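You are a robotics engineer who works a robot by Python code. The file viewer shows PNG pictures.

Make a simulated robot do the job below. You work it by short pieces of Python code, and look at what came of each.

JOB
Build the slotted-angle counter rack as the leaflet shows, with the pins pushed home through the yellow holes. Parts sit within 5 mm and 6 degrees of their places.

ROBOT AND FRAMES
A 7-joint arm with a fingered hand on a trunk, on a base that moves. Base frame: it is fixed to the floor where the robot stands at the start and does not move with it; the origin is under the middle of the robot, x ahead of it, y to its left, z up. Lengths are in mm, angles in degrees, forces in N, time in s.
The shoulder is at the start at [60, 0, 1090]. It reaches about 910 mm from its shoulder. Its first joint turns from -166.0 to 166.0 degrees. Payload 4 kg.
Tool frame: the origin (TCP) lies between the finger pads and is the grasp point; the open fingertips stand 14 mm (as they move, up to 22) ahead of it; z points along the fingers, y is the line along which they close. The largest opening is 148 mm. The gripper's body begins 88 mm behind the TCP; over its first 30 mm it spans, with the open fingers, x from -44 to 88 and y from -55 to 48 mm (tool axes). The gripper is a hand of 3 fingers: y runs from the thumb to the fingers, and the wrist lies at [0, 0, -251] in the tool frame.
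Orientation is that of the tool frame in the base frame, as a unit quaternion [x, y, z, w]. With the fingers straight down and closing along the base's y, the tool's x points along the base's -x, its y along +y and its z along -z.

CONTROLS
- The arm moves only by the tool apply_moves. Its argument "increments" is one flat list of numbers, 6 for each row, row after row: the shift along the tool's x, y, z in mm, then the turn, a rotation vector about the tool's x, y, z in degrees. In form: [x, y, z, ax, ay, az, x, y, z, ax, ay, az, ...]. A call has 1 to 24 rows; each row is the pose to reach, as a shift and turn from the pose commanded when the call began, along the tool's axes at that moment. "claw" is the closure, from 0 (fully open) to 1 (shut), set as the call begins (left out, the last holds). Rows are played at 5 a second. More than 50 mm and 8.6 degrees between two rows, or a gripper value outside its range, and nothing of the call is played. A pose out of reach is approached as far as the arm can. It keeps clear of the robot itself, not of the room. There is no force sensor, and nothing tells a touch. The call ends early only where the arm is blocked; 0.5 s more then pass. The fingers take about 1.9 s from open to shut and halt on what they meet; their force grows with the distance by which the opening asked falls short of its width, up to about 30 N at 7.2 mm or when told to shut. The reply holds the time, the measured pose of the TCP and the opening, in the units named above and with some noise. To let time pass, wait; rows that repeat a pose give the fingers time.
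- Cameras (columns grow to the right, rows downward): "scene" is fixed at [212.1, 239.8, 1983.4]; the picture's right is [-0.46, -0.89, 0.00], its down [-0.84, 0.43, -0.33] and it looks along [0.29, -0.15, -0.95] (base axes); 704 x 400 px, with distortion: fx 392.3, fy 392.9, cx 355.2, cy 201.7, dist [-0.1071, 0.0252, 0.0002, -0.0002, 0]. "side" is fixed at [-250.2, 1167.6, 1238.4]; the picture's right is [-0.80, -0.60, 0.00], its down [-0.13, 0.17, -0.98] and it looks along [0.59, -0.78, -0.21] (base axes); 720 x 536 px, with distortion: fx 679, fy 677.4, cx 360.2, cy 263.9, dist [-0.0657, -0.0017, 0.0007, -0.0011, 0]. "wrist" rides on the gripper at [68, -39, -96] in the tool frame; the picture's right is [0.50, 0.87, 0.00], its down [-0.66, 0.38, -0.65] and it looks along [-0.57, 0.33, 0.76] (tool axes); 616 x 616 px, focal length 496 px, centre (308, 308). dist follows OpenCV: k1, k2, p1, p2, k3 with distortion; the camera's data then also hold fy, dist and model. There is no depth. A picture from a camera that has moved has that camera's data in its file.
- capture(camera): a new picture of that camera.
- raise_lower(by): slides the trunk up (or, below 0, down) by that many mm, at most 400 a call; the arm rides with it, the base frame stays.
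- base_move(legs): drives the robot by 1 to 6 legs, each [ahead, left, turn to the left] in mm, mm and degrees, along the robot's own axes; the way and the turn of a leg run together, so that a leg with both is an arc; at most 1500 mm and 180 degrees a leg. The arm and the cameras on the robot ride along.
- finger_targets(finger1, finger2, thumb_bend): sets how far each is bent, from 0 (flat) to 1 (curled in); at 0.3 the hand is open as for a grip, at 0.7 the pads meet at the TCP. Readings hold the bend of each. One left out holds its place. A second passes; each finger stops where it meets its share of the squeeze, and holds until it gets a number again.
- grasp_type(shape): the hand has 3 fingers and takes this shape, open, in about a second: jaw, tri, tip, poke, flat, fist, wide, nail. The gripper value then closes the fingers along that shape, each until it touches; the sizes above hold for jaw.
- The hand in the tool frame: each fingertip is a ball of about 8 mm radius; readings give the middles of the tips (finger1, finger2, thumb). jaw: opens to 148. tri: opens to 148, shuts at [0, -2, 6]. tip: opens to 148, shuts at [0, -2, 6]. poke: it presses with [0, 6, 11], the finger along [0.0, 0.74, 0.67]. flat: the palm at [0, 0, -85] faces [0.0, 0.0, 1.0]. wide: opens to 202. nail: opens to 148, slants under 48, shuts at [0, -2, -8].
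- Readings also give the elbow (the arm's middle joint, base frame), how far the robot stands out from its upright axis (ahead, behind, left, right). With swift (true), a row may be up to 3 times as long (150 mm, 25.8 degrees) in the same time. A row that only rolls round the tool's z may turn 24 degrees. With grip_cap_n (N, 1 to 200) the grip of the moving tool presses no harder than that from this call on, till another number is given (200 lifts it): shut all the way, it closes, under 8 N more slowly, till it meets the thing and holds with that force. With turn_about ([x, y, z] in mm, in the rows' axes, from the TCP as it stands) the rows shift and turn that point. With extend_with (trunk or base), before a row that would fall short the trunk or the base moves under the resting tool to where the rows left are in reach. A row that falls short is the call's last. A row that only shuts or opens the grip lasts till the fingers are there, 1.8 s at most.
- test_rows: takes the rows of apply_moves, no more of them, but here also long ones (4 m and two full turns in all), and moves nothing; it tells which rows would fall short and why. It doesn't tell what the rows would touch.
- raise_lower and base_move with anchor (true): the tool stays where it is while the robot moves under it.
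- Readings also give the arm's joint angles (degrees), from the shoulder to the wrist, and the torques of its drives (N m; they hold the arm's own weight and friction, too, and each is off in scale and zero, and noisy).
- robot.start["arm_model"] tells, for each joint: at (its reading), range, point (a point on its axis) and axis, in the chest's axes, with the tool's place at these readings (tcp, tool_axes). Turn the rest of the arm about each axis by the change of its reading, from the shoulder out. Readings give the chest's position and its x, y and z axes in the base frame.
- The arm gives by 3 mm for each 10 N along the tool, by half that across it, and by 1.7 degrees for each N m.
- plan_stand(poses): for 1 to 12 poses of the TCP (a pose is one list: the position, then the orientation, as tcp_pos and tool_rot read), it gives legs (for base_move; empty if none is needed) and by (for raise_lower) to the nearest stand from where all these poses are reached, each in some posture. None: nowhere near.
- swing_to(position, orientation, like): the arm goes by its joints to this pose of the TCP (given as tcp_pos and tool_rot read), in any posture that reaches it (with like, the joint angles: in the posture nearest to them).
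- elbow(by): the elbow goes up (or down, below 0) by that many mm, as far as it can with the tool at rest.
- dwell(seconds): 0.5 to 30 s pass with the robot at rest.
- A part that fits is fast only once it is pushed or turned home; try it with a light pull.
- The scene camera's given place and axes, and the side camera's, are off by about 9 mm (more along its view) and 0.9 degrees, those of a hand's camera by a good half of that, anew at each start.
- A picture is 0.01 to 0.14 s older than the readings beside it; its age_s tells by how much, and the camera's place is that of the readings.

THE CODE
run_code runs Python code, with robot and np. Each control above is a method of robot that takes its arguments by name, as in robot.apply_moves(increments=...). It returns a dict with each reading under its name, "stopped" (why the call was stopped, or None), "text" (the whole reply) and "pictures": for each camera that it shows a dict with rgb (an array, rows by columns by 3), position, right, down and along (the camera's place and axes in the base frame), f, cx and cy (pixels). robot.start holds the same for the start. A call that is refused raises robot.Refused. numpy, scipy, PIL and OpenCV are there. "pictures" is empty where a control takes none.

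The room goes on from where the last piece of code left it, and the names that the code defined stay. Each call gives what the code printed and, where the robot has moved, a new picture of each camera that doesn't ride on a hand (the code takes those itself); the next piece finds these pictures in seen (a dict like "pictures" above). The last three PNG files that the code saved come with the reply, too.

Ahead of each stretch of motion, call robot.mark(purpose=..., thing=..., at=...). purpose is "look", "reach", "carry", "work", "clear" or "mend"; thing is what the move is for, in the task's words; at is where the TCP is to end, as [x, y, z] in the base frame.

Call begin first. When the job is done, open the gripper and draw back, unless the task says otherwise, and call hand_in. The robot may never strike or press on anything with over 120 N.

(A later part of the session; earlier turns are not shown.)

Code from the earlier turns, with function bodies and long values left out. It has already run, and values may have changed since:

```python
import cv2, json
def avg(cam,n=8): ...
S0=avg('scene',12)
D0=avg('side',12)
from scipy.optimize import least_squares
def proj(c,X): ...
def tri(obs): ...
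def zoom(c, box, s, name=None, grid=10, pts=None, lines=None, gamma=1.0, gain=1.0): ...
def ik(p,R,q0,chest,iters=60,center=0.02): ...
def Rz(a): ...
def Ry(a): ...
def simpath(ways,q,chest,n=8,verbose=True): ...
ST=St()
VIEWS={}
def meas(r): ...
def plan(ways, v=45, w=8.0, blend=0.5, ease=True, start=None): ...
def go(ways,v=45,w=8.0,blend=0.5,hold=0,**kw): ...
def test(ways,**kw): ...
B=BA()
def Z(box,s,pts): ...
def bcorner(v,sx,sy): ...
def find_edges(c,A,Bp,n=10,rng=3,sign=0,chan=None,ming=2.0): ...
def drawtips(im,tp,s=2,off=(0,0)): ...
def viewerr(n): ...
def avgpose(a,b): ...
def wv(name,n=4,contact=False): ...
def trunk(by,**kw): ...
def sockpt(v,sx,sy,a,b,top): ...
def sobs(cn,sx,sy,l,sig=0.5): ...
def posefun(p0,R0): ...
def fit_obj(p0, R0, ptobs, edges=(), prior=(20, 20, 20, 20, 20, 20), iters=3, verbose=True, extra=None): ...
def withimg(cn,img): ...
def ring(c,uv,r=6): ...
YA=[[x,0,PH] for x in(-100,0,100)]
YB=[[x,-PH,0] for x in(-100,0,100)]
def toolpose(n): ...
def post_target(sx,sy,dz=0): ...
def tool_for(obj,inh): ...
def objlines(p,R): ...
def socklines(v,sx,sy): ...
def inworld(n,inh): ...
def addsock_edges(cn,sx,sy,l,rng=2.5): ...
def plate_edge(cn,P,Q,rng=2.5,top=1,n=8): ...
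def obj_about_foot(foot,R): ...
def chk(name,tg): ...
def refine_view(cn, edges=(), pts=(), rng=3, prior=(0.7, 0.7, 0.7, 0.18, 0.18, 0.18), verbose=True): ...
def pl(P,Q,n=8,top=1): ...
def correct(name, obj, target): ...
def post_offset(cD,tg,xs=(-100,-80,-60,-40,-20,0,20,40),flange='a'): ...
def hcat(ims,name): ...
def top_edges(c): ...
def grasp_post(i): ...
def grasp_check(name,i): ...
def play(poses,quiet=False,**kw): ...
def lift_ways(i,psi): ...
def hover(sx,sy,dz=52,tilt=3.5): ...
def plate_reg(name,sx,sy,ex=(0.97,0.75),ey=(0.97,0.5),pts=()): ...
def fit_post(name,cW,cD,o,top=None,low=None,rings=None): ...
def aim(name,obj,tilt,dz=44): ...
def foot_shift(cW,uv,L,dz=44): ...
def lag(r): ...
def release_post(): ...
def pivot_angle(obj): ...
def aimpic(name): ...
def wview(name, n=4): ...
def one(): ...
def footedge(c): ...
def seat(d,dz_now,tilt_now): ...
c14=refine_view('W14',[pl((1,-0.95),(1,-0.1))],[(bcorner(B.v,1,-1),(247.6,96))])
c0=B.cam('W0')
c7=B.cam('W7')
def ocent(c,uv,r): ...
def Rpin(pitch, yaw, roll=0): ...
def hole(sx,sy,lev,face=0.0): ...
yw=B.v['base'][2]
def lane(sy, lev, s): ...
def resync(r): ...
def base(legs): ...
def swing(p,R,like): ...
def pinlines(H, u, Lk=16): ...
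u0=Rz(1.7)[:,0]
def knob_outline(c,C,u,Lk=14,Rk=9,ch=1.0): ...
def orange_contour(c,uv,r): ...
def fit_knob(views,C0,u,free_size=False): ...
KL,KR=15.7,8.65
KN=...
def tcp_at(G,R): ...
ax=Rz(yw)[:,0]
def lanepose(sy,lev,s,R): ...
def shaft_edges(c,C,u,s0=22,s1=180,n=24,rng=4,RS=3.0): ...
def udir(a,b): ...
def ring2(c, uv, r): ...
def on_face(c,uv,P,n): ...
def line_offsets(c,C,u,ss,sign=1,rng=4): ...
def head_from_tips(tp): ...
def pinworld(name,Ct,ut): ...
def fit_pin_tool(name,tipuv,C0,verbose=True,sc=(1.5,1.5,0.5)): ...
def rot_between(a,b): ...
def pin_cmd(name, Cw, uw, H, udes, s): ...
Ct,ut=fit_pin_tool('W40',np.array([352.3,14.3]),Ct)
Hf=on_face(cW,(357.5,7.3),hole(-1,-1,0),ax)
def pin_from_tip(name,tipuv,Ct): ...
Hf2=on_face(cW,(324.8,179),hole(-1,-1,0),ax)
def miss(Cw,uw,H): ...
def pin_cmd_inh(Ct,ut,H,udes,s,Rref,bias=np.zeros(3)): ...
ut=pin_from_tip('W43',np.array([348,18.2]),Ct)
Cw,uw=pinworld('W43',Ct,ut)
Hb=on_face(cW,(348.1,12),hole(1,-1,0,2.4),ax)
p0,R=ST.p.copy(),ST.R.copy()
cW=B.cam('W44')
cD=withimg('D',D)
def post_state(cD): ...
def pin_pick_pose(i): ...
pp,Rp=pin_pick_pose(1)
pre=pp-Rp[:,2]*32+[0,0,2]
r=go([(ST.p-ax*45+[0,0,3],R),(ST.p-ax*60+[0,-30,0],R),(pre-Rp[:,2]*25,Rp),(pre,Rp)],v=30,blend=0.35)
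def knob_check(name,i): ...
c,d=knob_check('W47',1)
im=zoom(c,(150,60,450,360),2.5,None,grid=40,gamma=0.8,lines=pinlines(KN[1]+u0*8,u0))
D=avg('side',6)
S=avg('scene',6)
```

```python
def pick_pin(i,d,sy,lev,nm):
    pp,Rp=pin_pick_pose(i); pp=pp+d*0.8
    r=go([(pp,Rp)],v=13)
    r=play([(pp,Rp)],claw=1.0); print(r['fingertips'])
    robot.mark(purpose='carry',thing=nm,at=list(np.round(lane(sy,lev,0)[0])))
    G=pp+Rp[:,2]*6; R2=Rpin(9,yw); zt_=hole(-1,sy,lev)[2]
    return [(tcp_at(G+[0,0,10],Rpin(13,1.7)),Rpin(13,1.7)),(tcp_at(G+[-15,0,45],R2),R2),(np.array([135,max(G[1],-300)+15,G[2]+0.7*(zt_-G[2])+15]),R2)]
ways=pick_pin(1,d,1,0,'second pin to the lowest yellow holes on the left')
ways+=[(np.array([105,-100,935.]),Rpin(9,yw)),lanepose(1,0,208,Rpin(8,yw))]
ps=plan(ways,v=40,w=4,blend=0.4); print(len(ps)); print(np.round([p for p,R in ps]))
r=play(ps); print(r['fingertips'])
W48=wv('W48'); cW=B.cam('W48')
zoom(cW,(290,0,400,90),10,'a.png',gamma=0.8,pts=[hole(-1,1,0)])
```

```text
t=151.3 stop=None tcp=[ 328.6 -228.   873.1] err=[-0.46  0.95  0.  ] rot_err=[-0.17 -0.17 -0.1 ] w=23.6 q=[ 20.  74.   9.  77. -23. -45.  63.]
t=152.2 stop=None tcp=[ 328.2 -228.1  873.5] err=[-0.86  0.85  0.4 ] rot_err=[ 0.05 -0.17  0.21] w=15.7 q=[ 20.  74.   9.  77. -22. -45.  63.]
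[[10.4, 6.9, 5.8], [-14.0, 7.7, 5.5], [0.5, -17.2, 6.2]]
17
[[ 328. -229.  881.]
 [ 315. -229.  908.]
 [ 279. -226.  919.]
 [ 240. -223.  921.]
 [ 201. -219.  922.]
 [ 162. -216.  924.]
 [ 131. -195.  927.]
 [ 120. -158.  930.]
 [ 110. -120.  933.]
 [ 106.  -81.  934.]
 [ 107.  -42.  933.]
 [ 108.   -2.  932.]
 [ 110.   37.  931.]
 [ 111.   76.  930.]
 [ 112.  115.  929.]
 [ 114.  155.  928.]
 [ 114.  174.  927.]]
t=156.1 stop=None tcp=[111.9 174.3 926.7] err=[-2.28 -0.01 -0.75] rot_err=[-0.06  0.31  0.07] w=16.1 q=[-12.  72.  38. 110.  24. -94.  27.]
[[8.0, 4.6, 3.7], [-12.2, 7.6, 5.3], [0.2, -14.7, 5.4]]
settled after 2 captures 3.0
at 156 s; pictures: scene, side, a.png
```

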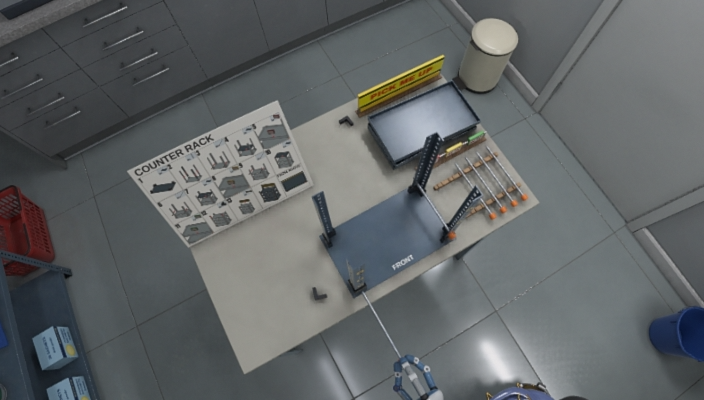

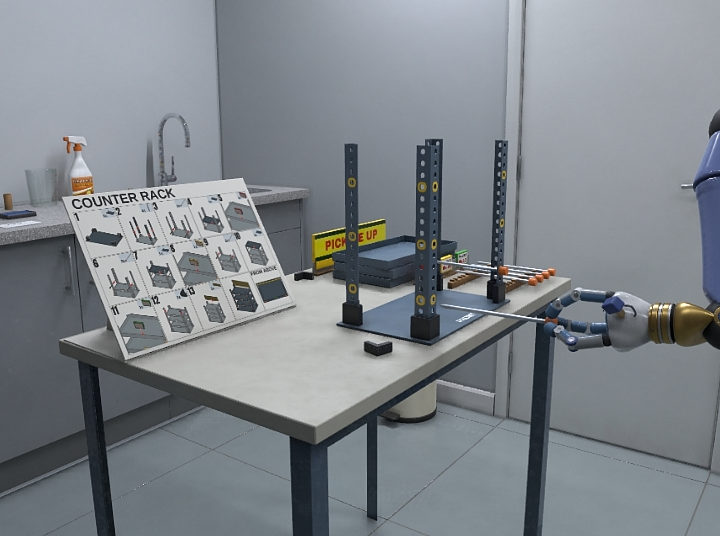

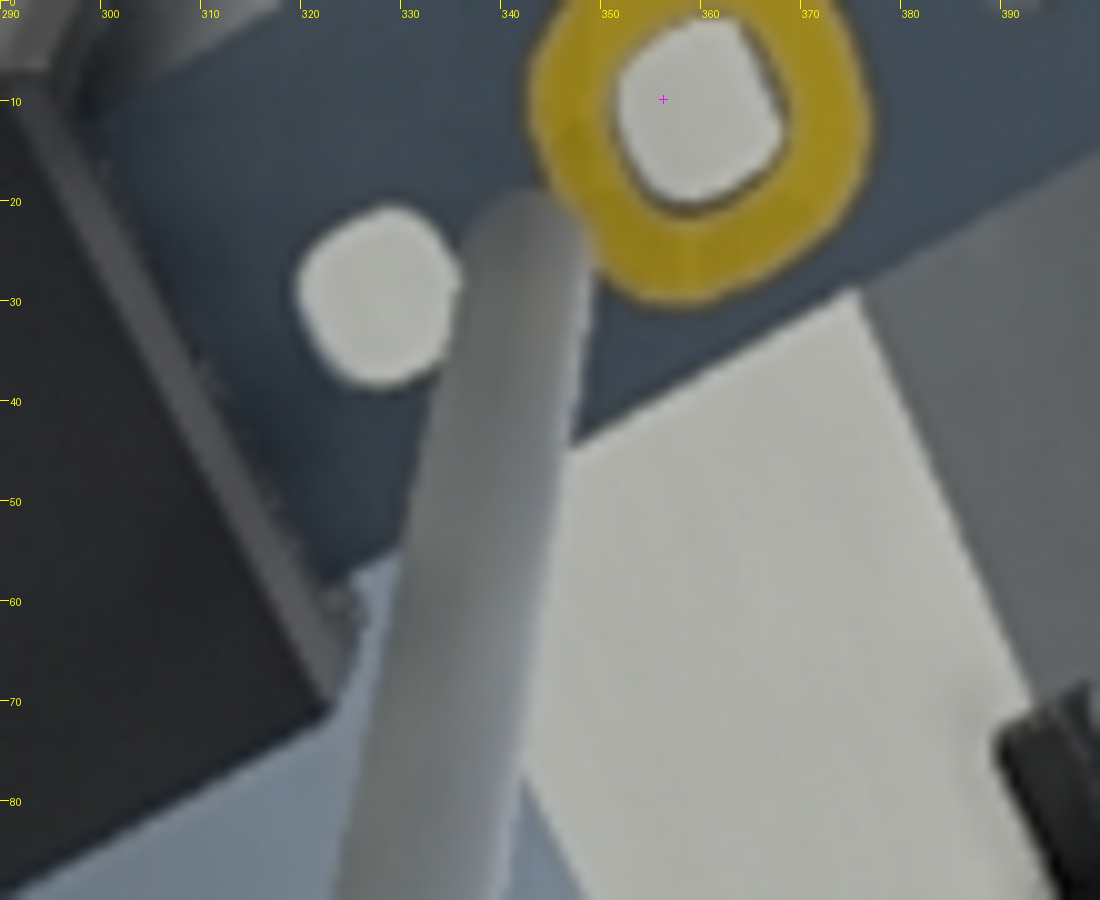

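```python
def enter_front(name,tipuv,holeuv,sy,lev,nm,C0=np.array([-3.0,-0.8,8.0]),lead=2.0):
    global Ct,ut,Hf
    cW=B.cam(name)
    Ct,ut=fit_pin_tool(name,np.array(tipuv,float),C0); Cw,uw=pinworld(name,Ct,ut)
    Hf=on_face(cW,holeuv,hole(-1,sy,lev),ax); print('hole',Hf,'model',hole(-1,sy,lev),'tip gap',((Hf-Cw-uw*203)@ax).round(1))
    ud=Rz(yw)@Ry(-np.degrees((lead+1.6)/203))[:,0]
    a=pin_cmd(name,Cw,uw,Hf+[0,0,lead],ud,200); b=pin_cmd(name,Cw,uw,Hf+[0,0,lead-0.3],ud,184)
    robot.mark(purpose='work',thing='push '+nm+' through the yellow holes',at=list(np.round(lane(sy,lev,0)[0])))
    ps=plan([a],v=9,w=2.0,ease=False)+[(a[0]*.5+b[0]*.5,a[1]),b]
    r=play(ps)
    e0=(meas(VIEWS[name] and ST.last)[0]-ST.p)@ax-(VIEWS[name]['rd'][0]-VIEWS[name]['cmd'][0])@ax*0.5
    if e0<-2.5: print('RESISTANCE at the front hole',e0); return False
    ud=Rz(yw)@Ry(-0.45)[:,0]
    e=pin_cmd(name,Cw,uw,Hf+[0,0,-1.35],ud,28)
    r=go([e],v=32); print(r['fingertips'])
    return True
ok=enter_front('W48',(342.8,20.3),(360,11.3),1,0,'the second pin')
W49=wv('W49'); cW=B.cam('W49')
a=zoom(cW,(310,0,380,60),11,gamma=0.7,pts=[hole(1,1,0,2.4)]); b=zoom(cW,(240,110,420,260),4.4,gamma=0.8,grid=20,pts=[Hf]); hcat([a,b],'a.png')
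```

```text
pin in tool: head [-3.08 -1.08  8.03] angles [6.8  3.29] R 3.47 n 45 tip res [0.85 0.18]
head [120.55 173.9  922.76] tip [323.4  181.26 920.51] pitch up -0.63 yaw 2.08
hole [337.09 178.54 928.09] model [337.05 180.08 926.62] tip gap 13.6
t=157.4 stop=None tcp=[138.5 173.8 930.9] err=[-0.18 -0.24  0.01] rot_err=[-0.1   0.05 -0.17] w=16.0 q=[-12.  73.  36. 106.  23. -92.  26.]
t=159.1 stop=None tcp=[294.9 177.9 931. ] err=[ 0.25 -0.18 -0.03] rot_err=[ 0.09 -0.12  0.05] w=16.1 q=[-12.  79.  33.  72.  21. -65.  19.]
[[8.0, 4.6, 3.7], [-11.8, 7.1, 5.2], [0.2, -14.7, 5.4]]
settled after 6 captures 1.3
at 159 s; pictures: scene, side, a.png
```

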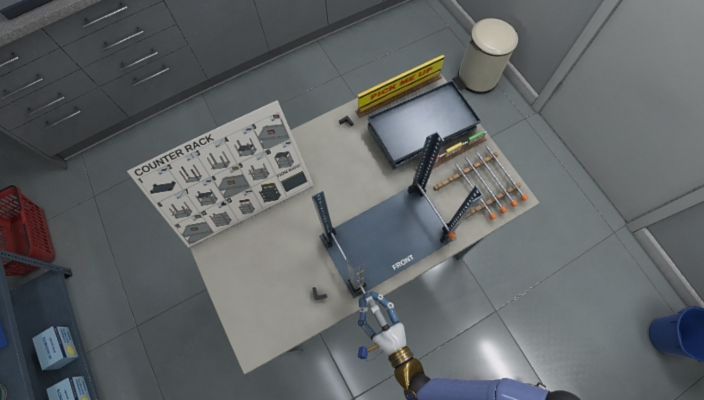

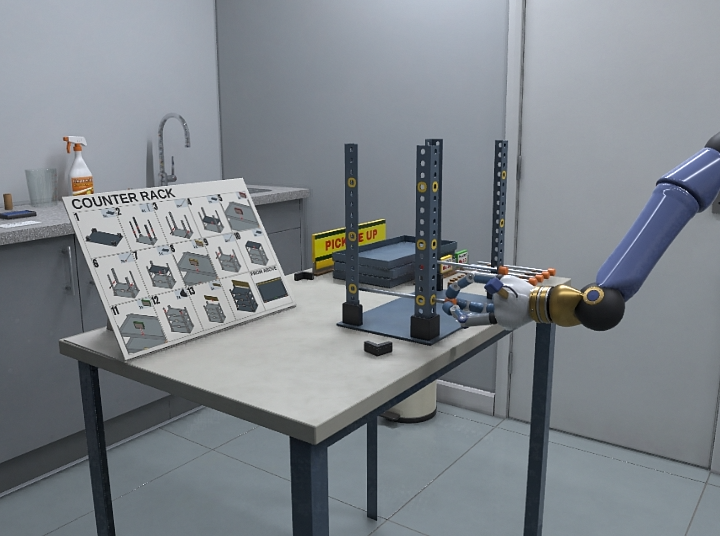

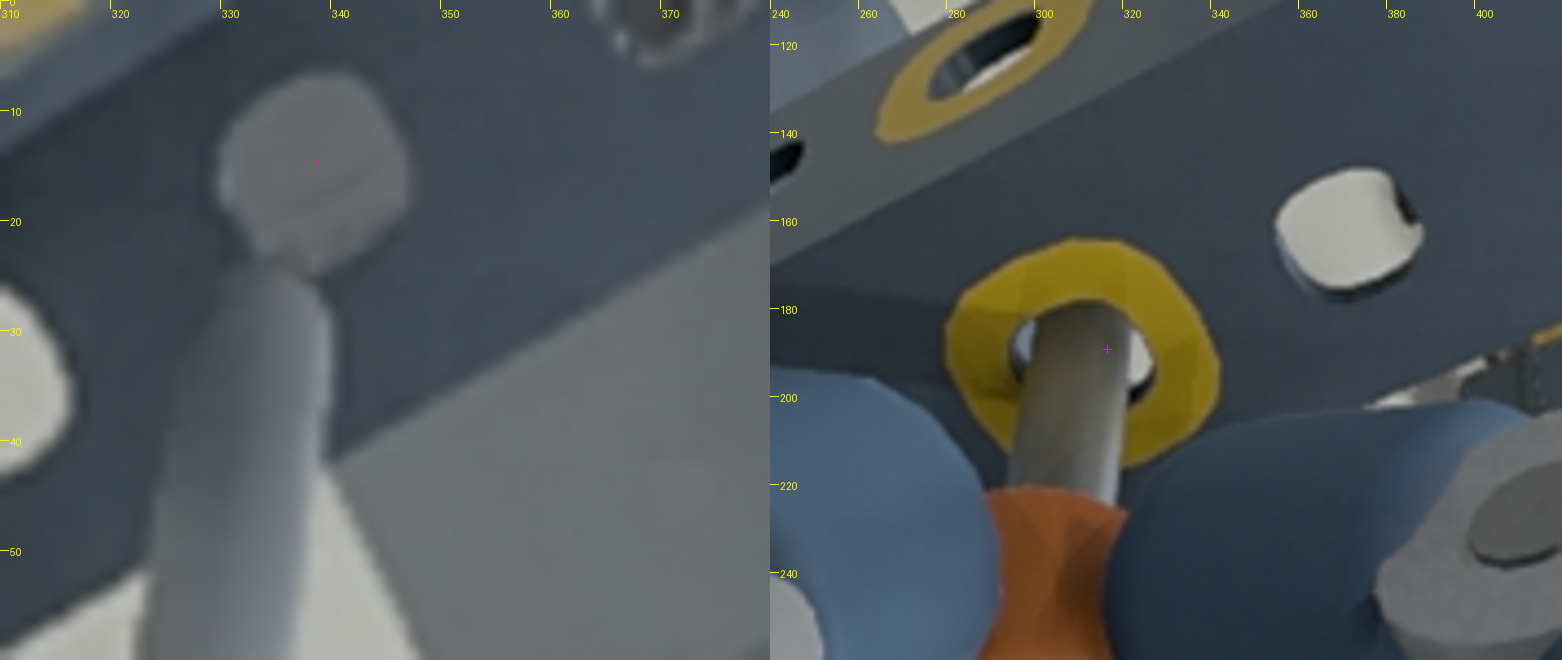

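```python
def enter_back(name,tipuv,backuv,frontuv,sy,lev,nm,over=2.5):
    global ut,Hb,Hf2,p0,R
    cW=B.cam(name)
    ut=pin_from_tip(name,np.array(tipuv,float),Ct); Cw,uw=pinworld(name,Ct,ut)
    Hb=on_face(cW,backuv,hole(1,sy,lev,2.4),ax); Hf2=on_face(cW,frontuv,hole(-1,sy,lev),ax)
    print('back',Hb,'miss',miss(Cw,uw,Hb),'front',Hf2,'miss',miss(Cw,uw,Hf2),'s',((Hf2-Cw)@ax-8).round(1))
    A=Hf2+[0,0,-1.45]; Bk=Hb+[0,0,0.8]; ud=(Bk-A)/np.linalg.norm(Bk-A)
    robot.mark(purpose='work',thing='push '+nm+' home',at=list(np.round(pin_cmd(name,Cw,uw,A,ud,0)[0])))
    ps=[pin_cmd(name,Cw,uw,A,ud,s) for s in(24,18,12,8)]
    r=play(ps)
    e0=(meas(r)[0]-ST.p)@ax
    if e0<-2.5: print('RESISTANCE at the back hole',e0); return False
    ps=[pin_cmd(name,Cw,uw,A,ud,s) for s in(3,-1,-over)]
    r=play(ps); print(r['joint torques']); return True
ok=enter_back('W49',(334.3,24.8),(338.6,15.8),(311,190),1,0,'the second pin')
W50=wv('W50',contact=True); cW=B.cam('W50'); D=avg('side',6)
hcat([zoom(cW,(200,0,440,320),2.6,gamma=0.7,grid=40),zoom(D,(335,260,475,345),7,gamma=0.7)],'a.png')
```

```text
head [302.37 177.51 926.87] tip [505.27 183.31 923.83] pitch up -0.86 yaw 1.64
back [514.8  184.3  926.33] miss [ 0.02 -0.72 -2.64] front [337.07 179.1  926.47] miss [ 0.02 -0.6  -0.12] s 26.7
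t=160.4 stop=None tcp=[312.8 178.3 928.9] err=[-0.44 -0.9   0.12] rot_err=[ 0.15 -0.02 -0.02] w=15.7 q=[-13.  82.  32.  66.  20. -63.  19.]
t=161.5 stop=None tcp=[322.5 180.2 930.1] err=[-1.24  0.7   1.2 ] rot_err=[ 0.14 -0.06 -0.18] w=16.1 q=[-14.  83.  32.  63.  20. -61.  18.]
[0.1, -31.22, 3.04, -6.62, -0.78, -0.3, -0.08]
settled after 2 captures 2.5
at 161 s; pictures: scene, side, a.png
```

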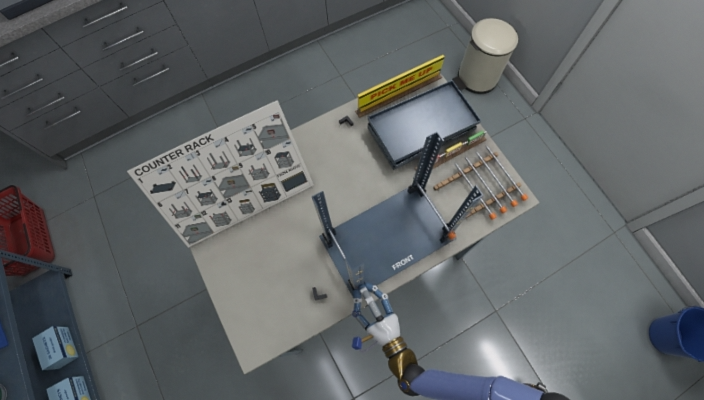

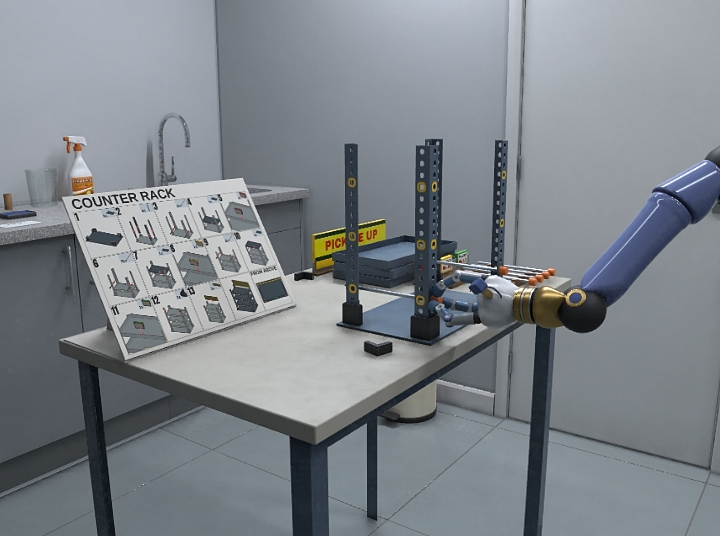

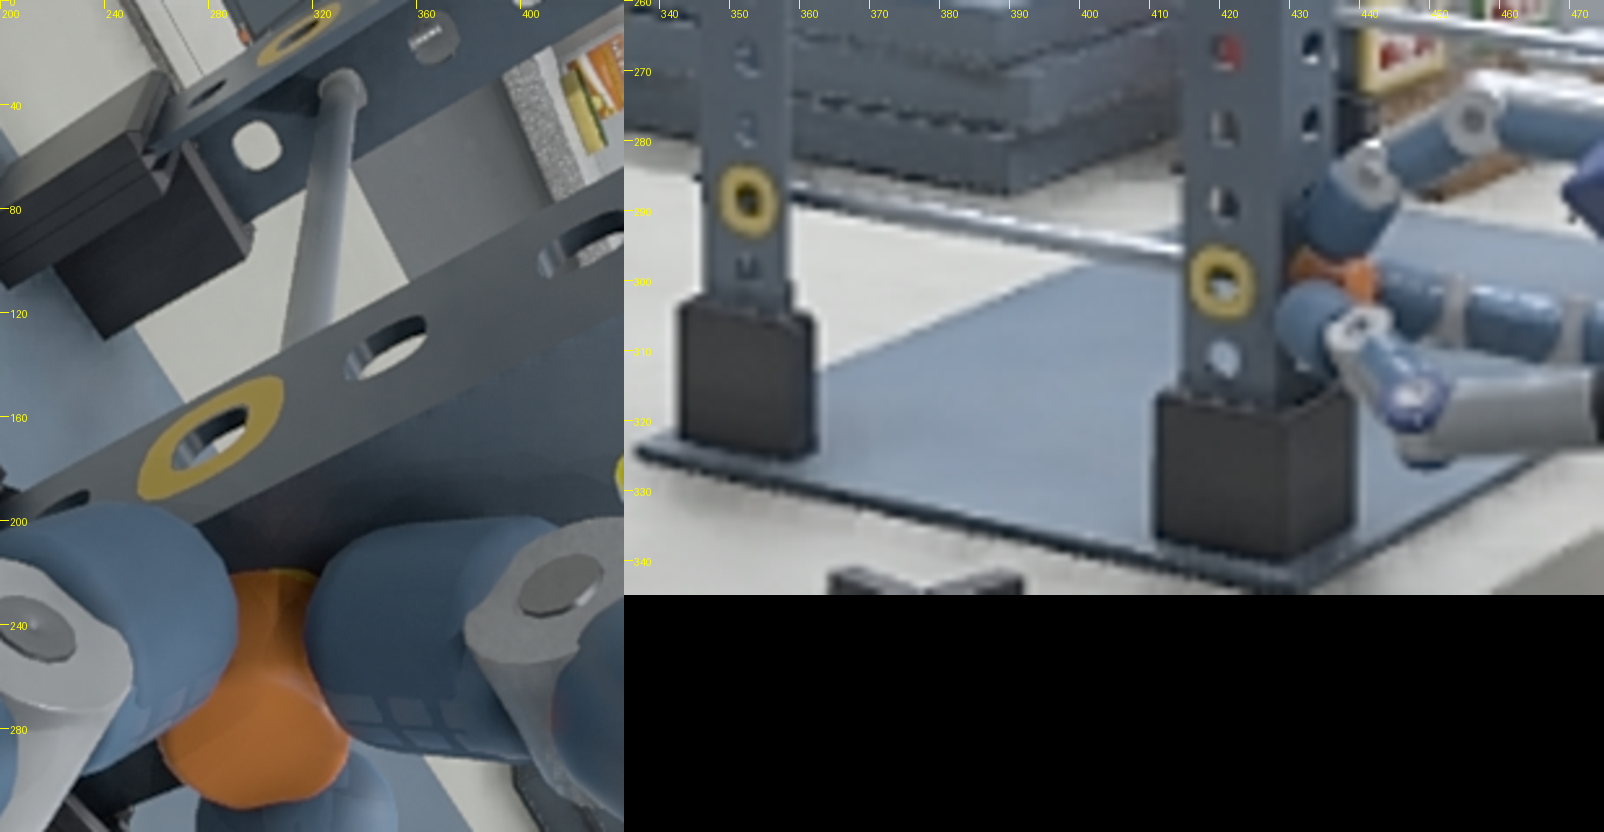

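```python
def release_pin(nm):
    robot.mark(purpose='clear',thing=nm,at=list(np.round(ST.p-ax*45)))
    p=ST.p-ax*1.0; R=ST.R.copy(); r=play([(p,R)]*3,claw=0.84); return p,R
pb,Rb=release_pin('second pin')
r=go([(pb-ax*45+[0,0,4],Rb)],v=22)
cS=withimg('S',S0); cD=withimg('D',D0)
a=zoom(c0,(170,350,270,500),6,gamma=0.6,grid=20); b=zoom(c7,(500,100,616,200),6,gamma=0.7,grid=20); hcat([a,b],'a.png')
zoom(cD,(325,225,465,295),10,'b.png',gamma=0.6)
for n,s_,d_ in [('BL',(228,460),(262,240)),('BR',(733,245),(622,150)),('FR',(903,490),(886,183)),('FL',(392,737),(545,283))]:
    print(n,tri([(cS,Z((330,40),6,s_)),(cD,Z((280,205),5,d_))]))
print(tri([(c7,(549,183.5)),(c14,(563.5,91.5)),(cD,Z((280,205),5,(886,183)))]))
```

```text
t=162.6 stop=None tcp=[322.8 180.3 929.6] err=[0.06 0.82 0.7 ] rot_err=[ 0.15 -0.02 -0.02] w=22.7 q=[-14.  83.  32.  63.  20. -61.  18.]
t=163.9 stop=None tcp=[278.9 177.  931.6] err=[ 1.15 -1.31 -1.3 ] rot_err=[ 0.15 -0.02 -0.02] w=21.6 q=[-11.  80.  34.  76.  18. -70.  20.]
BL (array([787.43, -87.23, 915.33]), [array([0.2, 0.1]), array([-0.3, -0.1])])
BR (array([ 777.89, -395.04,  918.09]), [array([0.1, 0.1]), array([-0.1, -0. ])])
FR (array([ 606.09, -389.11,  918.35]), [array([0.1, 0.1]), array([-0.1, -0. ])])
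FL (array([610.54, -81.39, 916.13]), [array([-0.6, -0.3]), array([0.9, 0.1])])
(array([ 609.53, -394.12,  917.04]), [array([0.8, 1.1]), array([-0.9,  0.2]), array([-0.3,  0. ])])
at 164 s; pictures: scene, side, a.png, b.png
```

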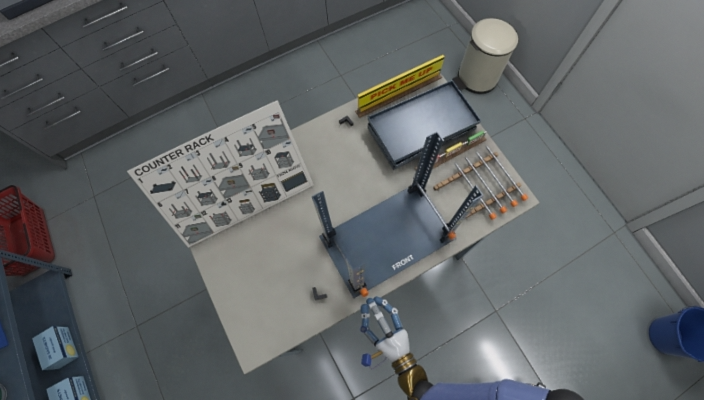

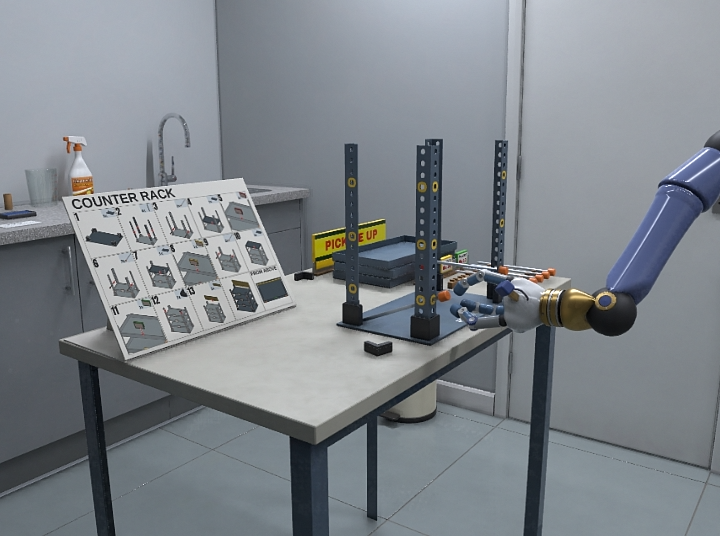

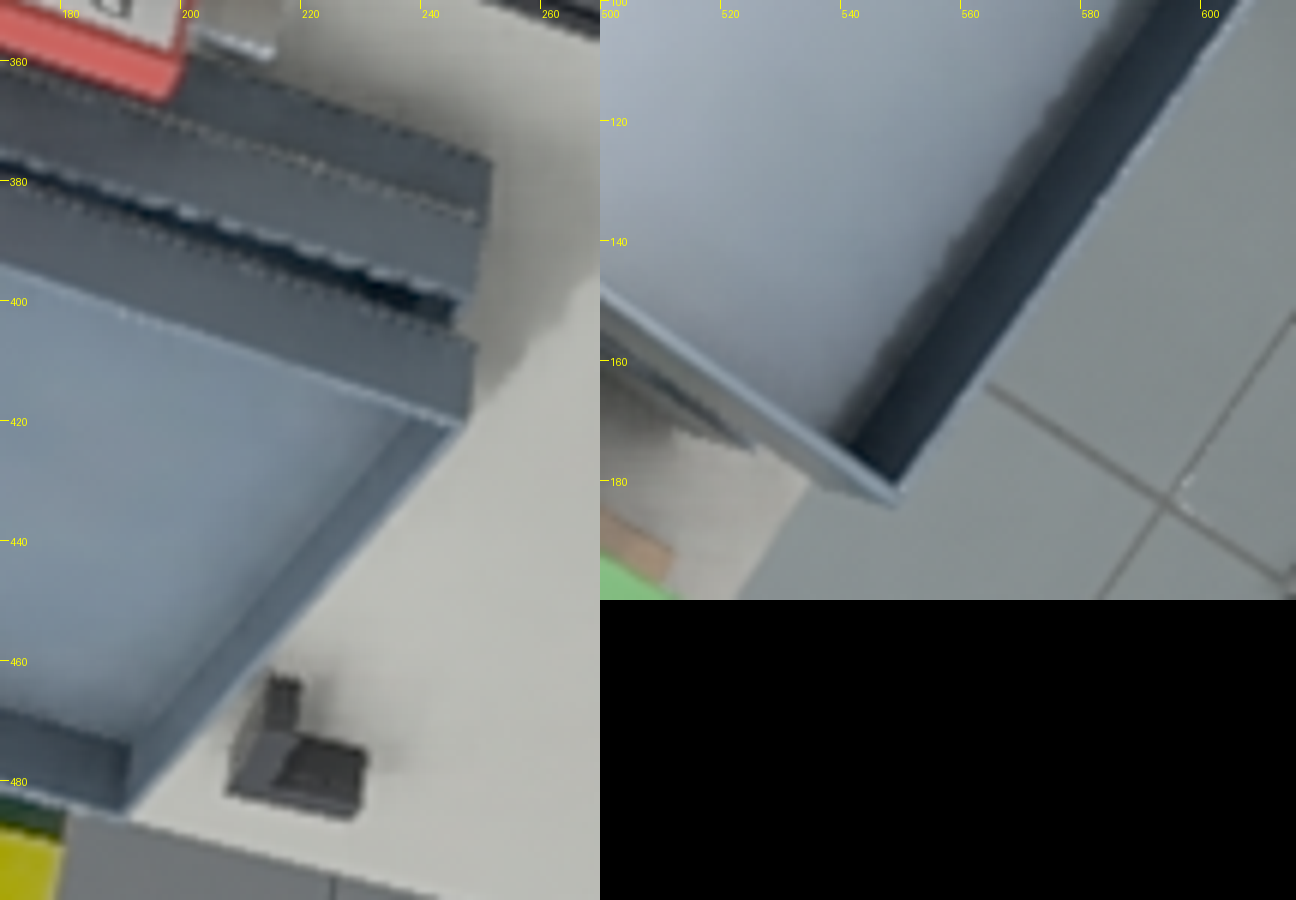

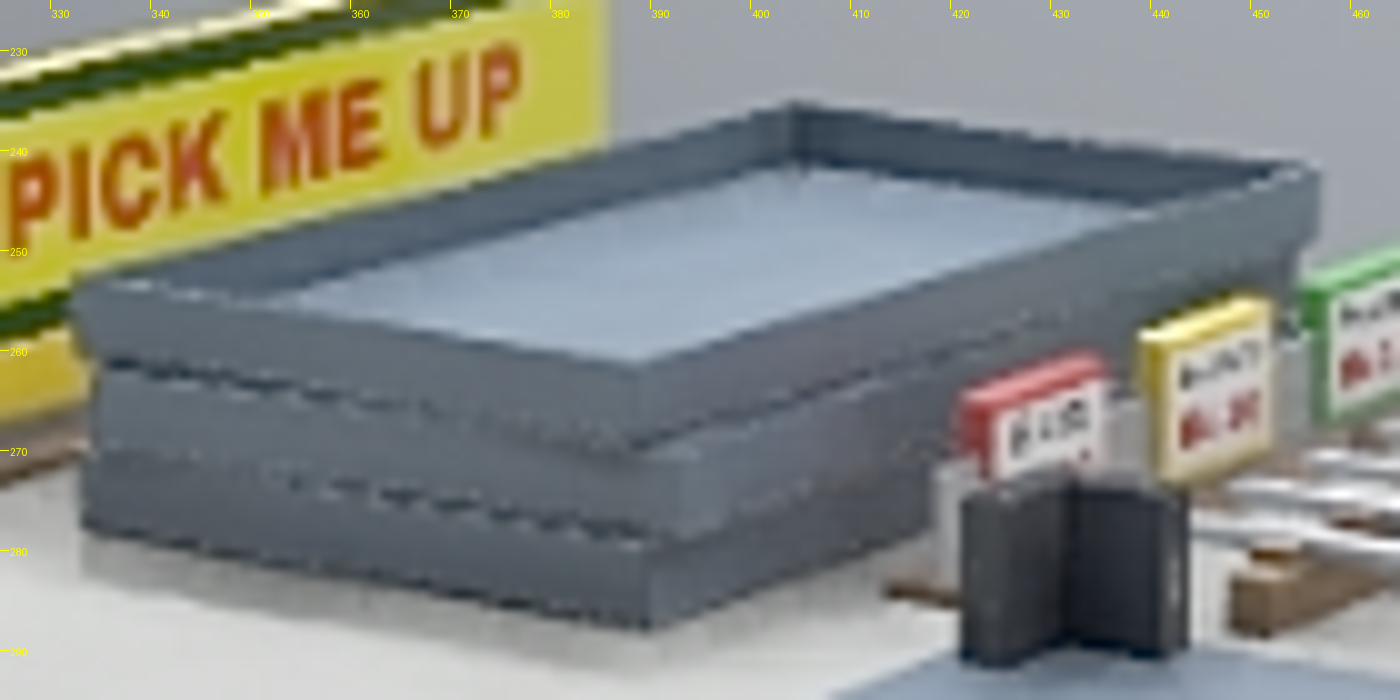

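```python
import inspect
sS=avg('scene',6); sD=avg('side',6)
print(type(sS))
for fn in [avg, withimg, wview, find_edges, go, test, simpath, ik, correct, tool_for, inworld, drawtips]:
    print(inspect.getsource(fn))
```

```text
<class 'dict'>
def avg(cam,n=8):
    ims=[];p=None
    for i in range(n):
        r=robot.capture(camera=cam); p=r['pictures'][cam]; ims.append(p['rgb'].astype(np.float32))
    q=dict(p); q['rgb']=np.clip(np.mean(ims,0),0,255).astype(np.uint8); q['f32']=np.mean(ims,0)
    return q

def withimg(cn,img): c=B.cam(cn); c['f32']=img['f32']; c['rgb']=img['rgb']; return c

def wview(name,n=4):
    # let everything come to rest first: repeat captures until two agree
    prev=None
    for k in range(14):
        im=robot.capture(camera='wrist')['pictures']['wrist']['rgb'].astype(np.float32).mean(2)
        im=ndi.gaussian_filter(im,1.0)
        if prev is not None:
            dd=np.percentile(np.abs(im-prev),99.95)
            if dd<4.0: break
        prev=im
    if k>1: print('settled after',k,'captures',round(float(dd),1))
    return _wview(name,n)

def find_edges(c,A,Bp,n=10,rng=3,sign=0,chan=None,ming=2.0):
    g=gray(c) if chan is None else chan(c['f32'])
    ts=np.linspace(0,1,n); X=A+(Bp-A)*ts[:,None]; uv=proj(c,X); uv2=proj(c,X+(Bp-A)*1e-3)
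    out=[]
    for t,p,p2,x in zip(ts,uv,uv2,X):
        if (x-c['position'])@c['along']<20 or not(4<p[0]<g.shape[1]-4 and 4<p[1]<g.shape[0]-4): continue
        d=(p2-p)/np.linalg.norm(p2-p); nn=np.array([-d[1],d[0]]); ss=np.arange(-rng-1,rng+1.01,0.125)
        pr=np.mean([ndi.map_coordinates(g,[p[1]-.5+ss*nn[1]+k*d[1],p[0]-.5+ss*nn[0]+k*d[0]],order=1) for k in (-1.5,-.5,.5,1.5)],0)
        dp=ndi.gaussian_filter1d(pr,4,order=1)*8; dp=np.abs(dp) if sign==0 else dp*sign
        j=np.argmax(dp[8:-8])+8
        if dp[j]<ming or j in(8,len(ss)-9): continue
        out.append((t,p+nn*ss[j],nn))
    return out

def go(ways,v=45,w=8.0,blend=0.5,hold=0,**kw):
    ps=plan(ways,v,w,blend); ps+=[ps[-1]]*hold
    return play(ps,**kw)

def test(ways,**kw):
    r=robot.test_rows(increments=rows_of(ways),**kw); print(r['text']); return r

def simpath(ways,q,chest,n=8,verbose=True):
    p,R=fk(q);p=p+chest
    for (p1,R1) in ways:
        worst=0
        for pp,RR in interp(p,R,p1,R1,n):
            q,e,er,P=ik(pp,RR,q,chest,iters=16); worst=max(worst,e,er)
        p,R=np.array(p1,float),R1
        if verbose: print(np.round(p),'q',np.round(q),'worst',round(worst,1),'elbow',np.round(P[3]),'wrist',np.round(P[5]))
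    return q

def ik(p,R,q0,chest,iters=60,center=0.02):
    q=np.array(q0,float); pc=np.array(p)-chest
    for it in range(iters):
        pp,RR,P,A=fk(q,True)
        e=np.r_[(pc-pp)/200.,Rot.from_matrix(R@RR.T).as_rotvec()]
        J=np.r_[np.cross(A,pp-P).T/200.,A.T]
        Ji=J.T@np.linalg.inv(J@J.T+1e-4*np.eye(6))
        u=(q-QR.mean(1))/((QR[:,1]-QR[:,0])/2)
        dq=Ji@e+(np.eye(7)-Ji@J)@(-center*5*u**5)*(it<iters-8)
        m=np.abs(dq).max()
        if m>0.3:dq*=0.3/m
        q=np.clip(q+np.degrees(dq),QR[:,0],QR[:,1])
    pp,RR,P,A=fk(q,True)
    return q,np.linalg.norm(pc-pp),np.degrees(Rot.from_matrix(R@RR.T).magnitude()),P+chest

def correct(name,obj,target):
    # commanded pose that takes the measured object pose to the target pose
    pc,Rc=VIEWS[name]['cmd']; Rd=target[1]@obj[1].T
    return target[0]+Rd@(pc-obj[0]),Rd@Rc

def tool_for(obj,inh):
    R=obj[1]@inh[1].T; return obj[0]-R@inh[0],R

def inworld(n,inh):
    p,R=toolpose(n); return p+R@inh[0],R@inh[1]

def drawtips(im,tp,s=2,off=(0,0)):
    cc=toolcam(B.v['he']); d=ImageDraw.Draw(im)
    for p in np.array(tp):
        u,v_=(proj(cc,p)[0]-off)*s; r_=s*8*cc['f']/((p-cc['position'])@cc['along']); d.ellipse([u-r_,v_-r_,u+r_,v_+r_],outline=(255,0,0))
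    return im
at 164 s; pictures: none, as the robot has not moved
```

```python
cS1=withimg('S',sS); cD1=withimg('D',sD)
zoom(cS1,(0,0,704,400),2,'a.png',grid=50)
zoom(cD1,(0,0,720,536),2,'b.png',grid=50)
zoom(B.cam('W14') if False else c14,(0,0,616,616),2,'c.png',grid=50)
print(list(VIEWS.keys()))
print(robot.start['text'] if 'text' in robot.start else '')
```

```text
['W0', 'W1', 'W2', 'W3', 'W4', 'W5', 'W6', 'W7', 'W8', 'W9', 'W10', 'W11', 'W12', 'W13', 'W14', 'W15', 'W16', 'W17', 'W18', 'W19', 'W20', 'W21', 'W22', 'W23', 'W24', 'W25', 'W26', 'W27', 'W28', 'W29', 'W30', 'W31', 'W32', 'W33', 'W34', 'W35', 'W36', 'W37', 'W38', 'W39', 'W40', 'W41', 'W42', 'W43', 'W44', 'W45', 'W46', 'W47', 'W48', 'W49', 'W50']
clock: 0.0
tcp_pos: [234.6, -222.8, 1166.6]
tool_rot: [0.001, 1.0, 0.0, 0.0]
gripper_width: 148.0
shape: jaw
bend: [0.3, 0.3, 0.3]
fingertips: [[70.9, 41.3, 6.2], [-70.5, 41.3, 5.7], [-0.3, -81.6, 5.5]]
joint angles: [16.2, -15.6, -28.1, 111.4, -7.3, 82.6, -132.5]
joint torques: [0.01, -4.63, 1.36, -8.14, -0.07, -0.03, -0.09]
elbow: [-1.6, -0.4, 1422.1]
trunk travel left (down, up): [-525.0, 65.0]
robot x, y, heading: [-2.0, 2.1, -0.0]
stands out: [317.0, 285.0, 325.0, 314.0]
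chest position: [-0.2, -1.2, 1088.8]
chest axes: [[1.0, 0.0, 0.0], [0.0, 1.0, 0.0], [0.0, 0.0, 1.0]]
at 164 s; pictures: a.png, b.png, c.png
```

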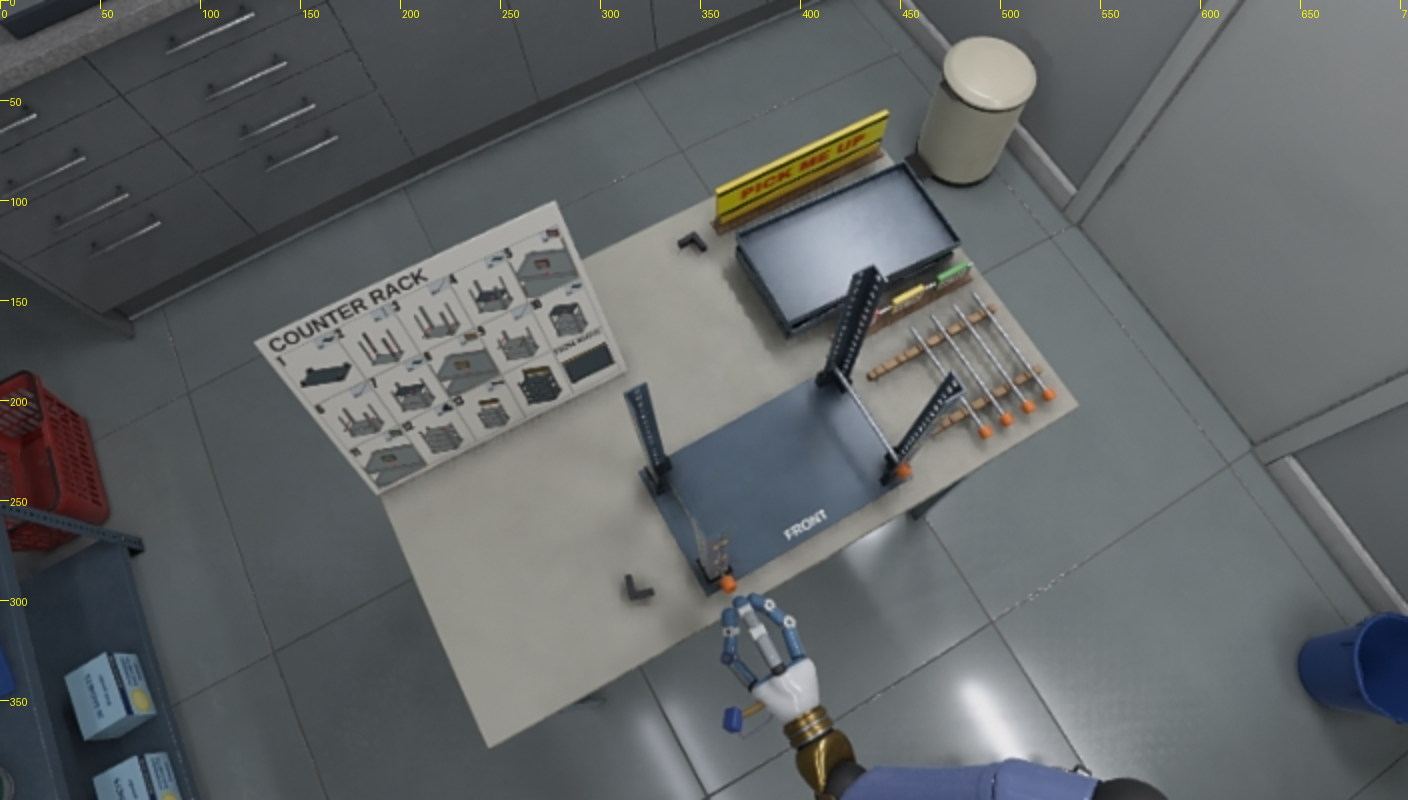

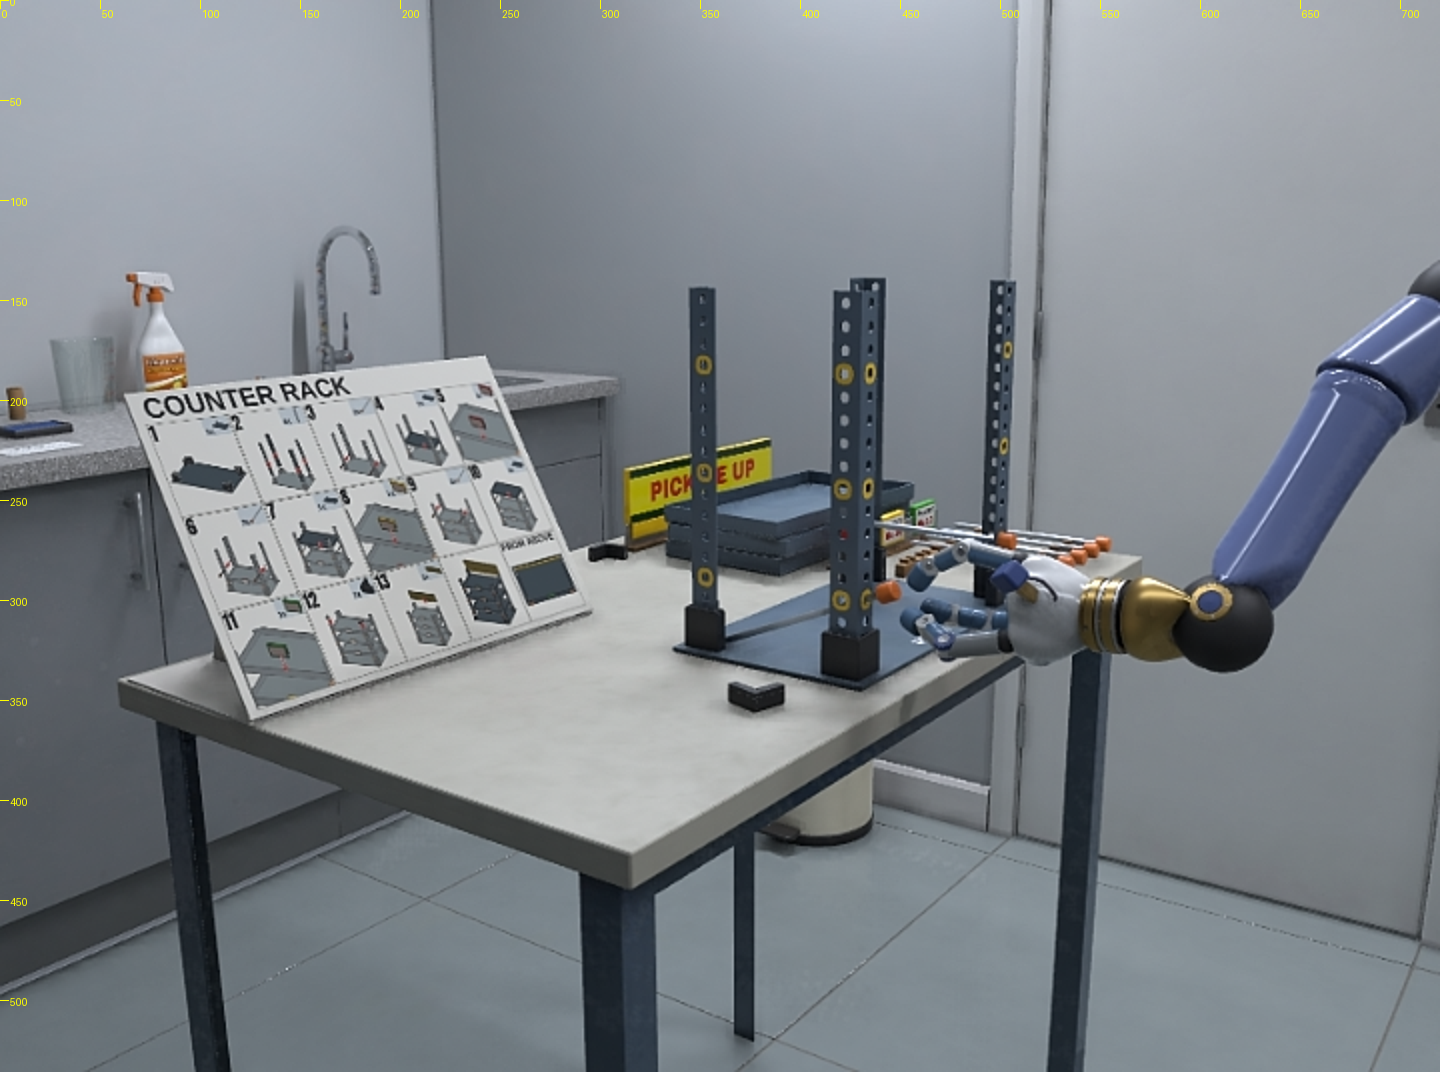

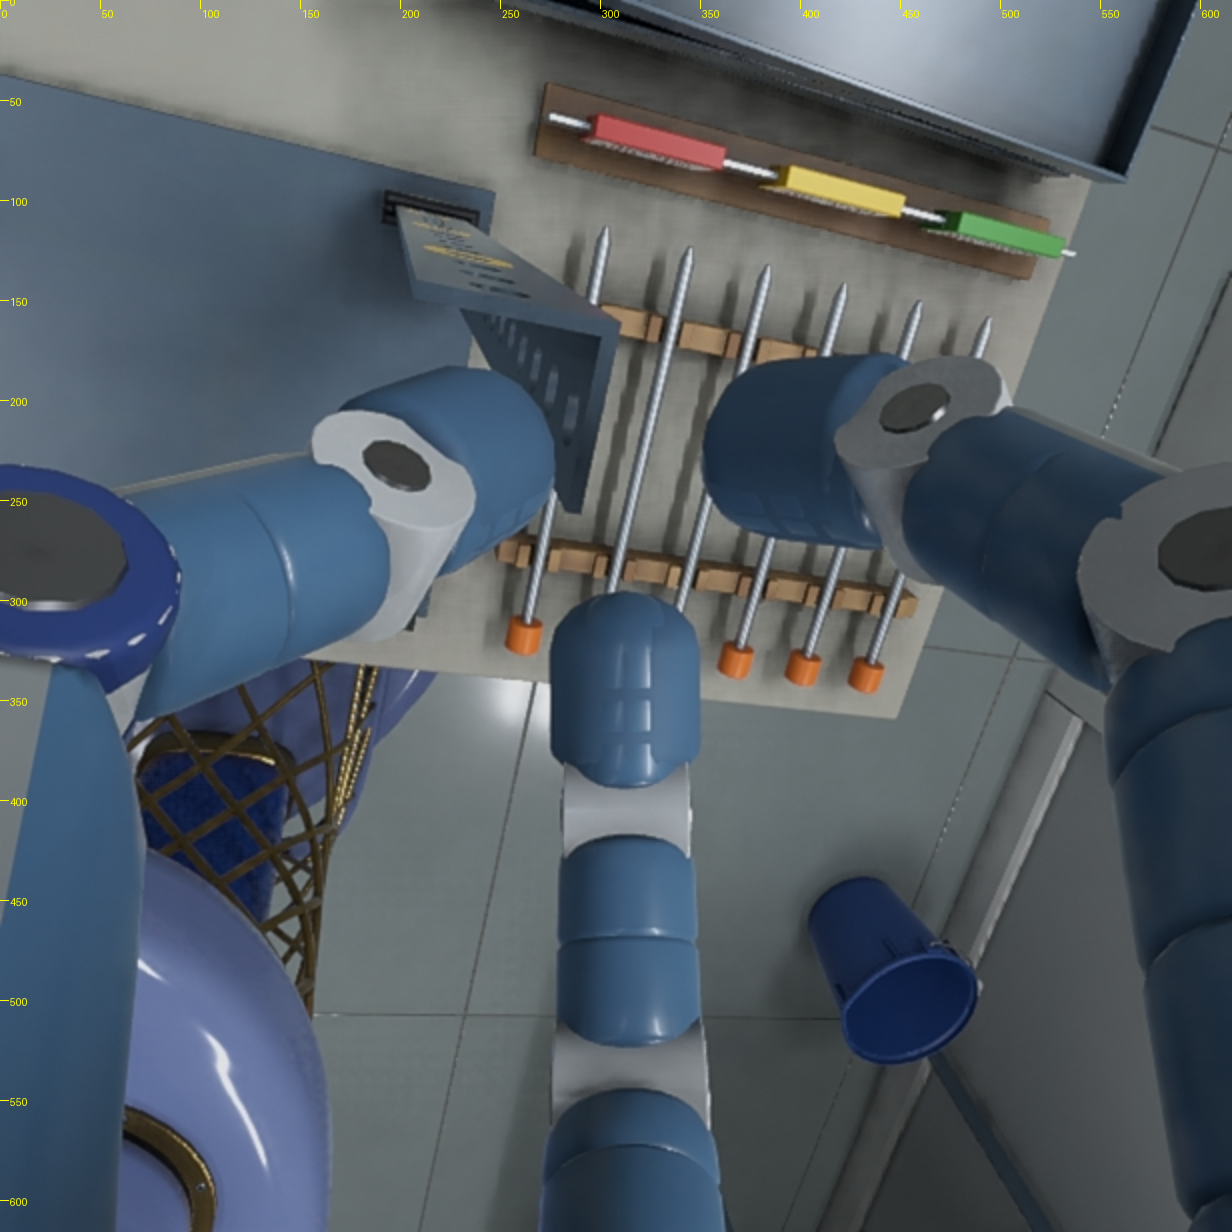

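```python
zoom(cD1,(320,220,480,350),8,'a.png',grid=10)
zoom(cS1,(300,180,400,310),8,'b.png',grid=10)
zoom(cS1,(350,40,500,180),8,'c.png',grid=10,gamma=0.7)
```

```text
at 164 s; pictures: a.png, b.png, c.png
```

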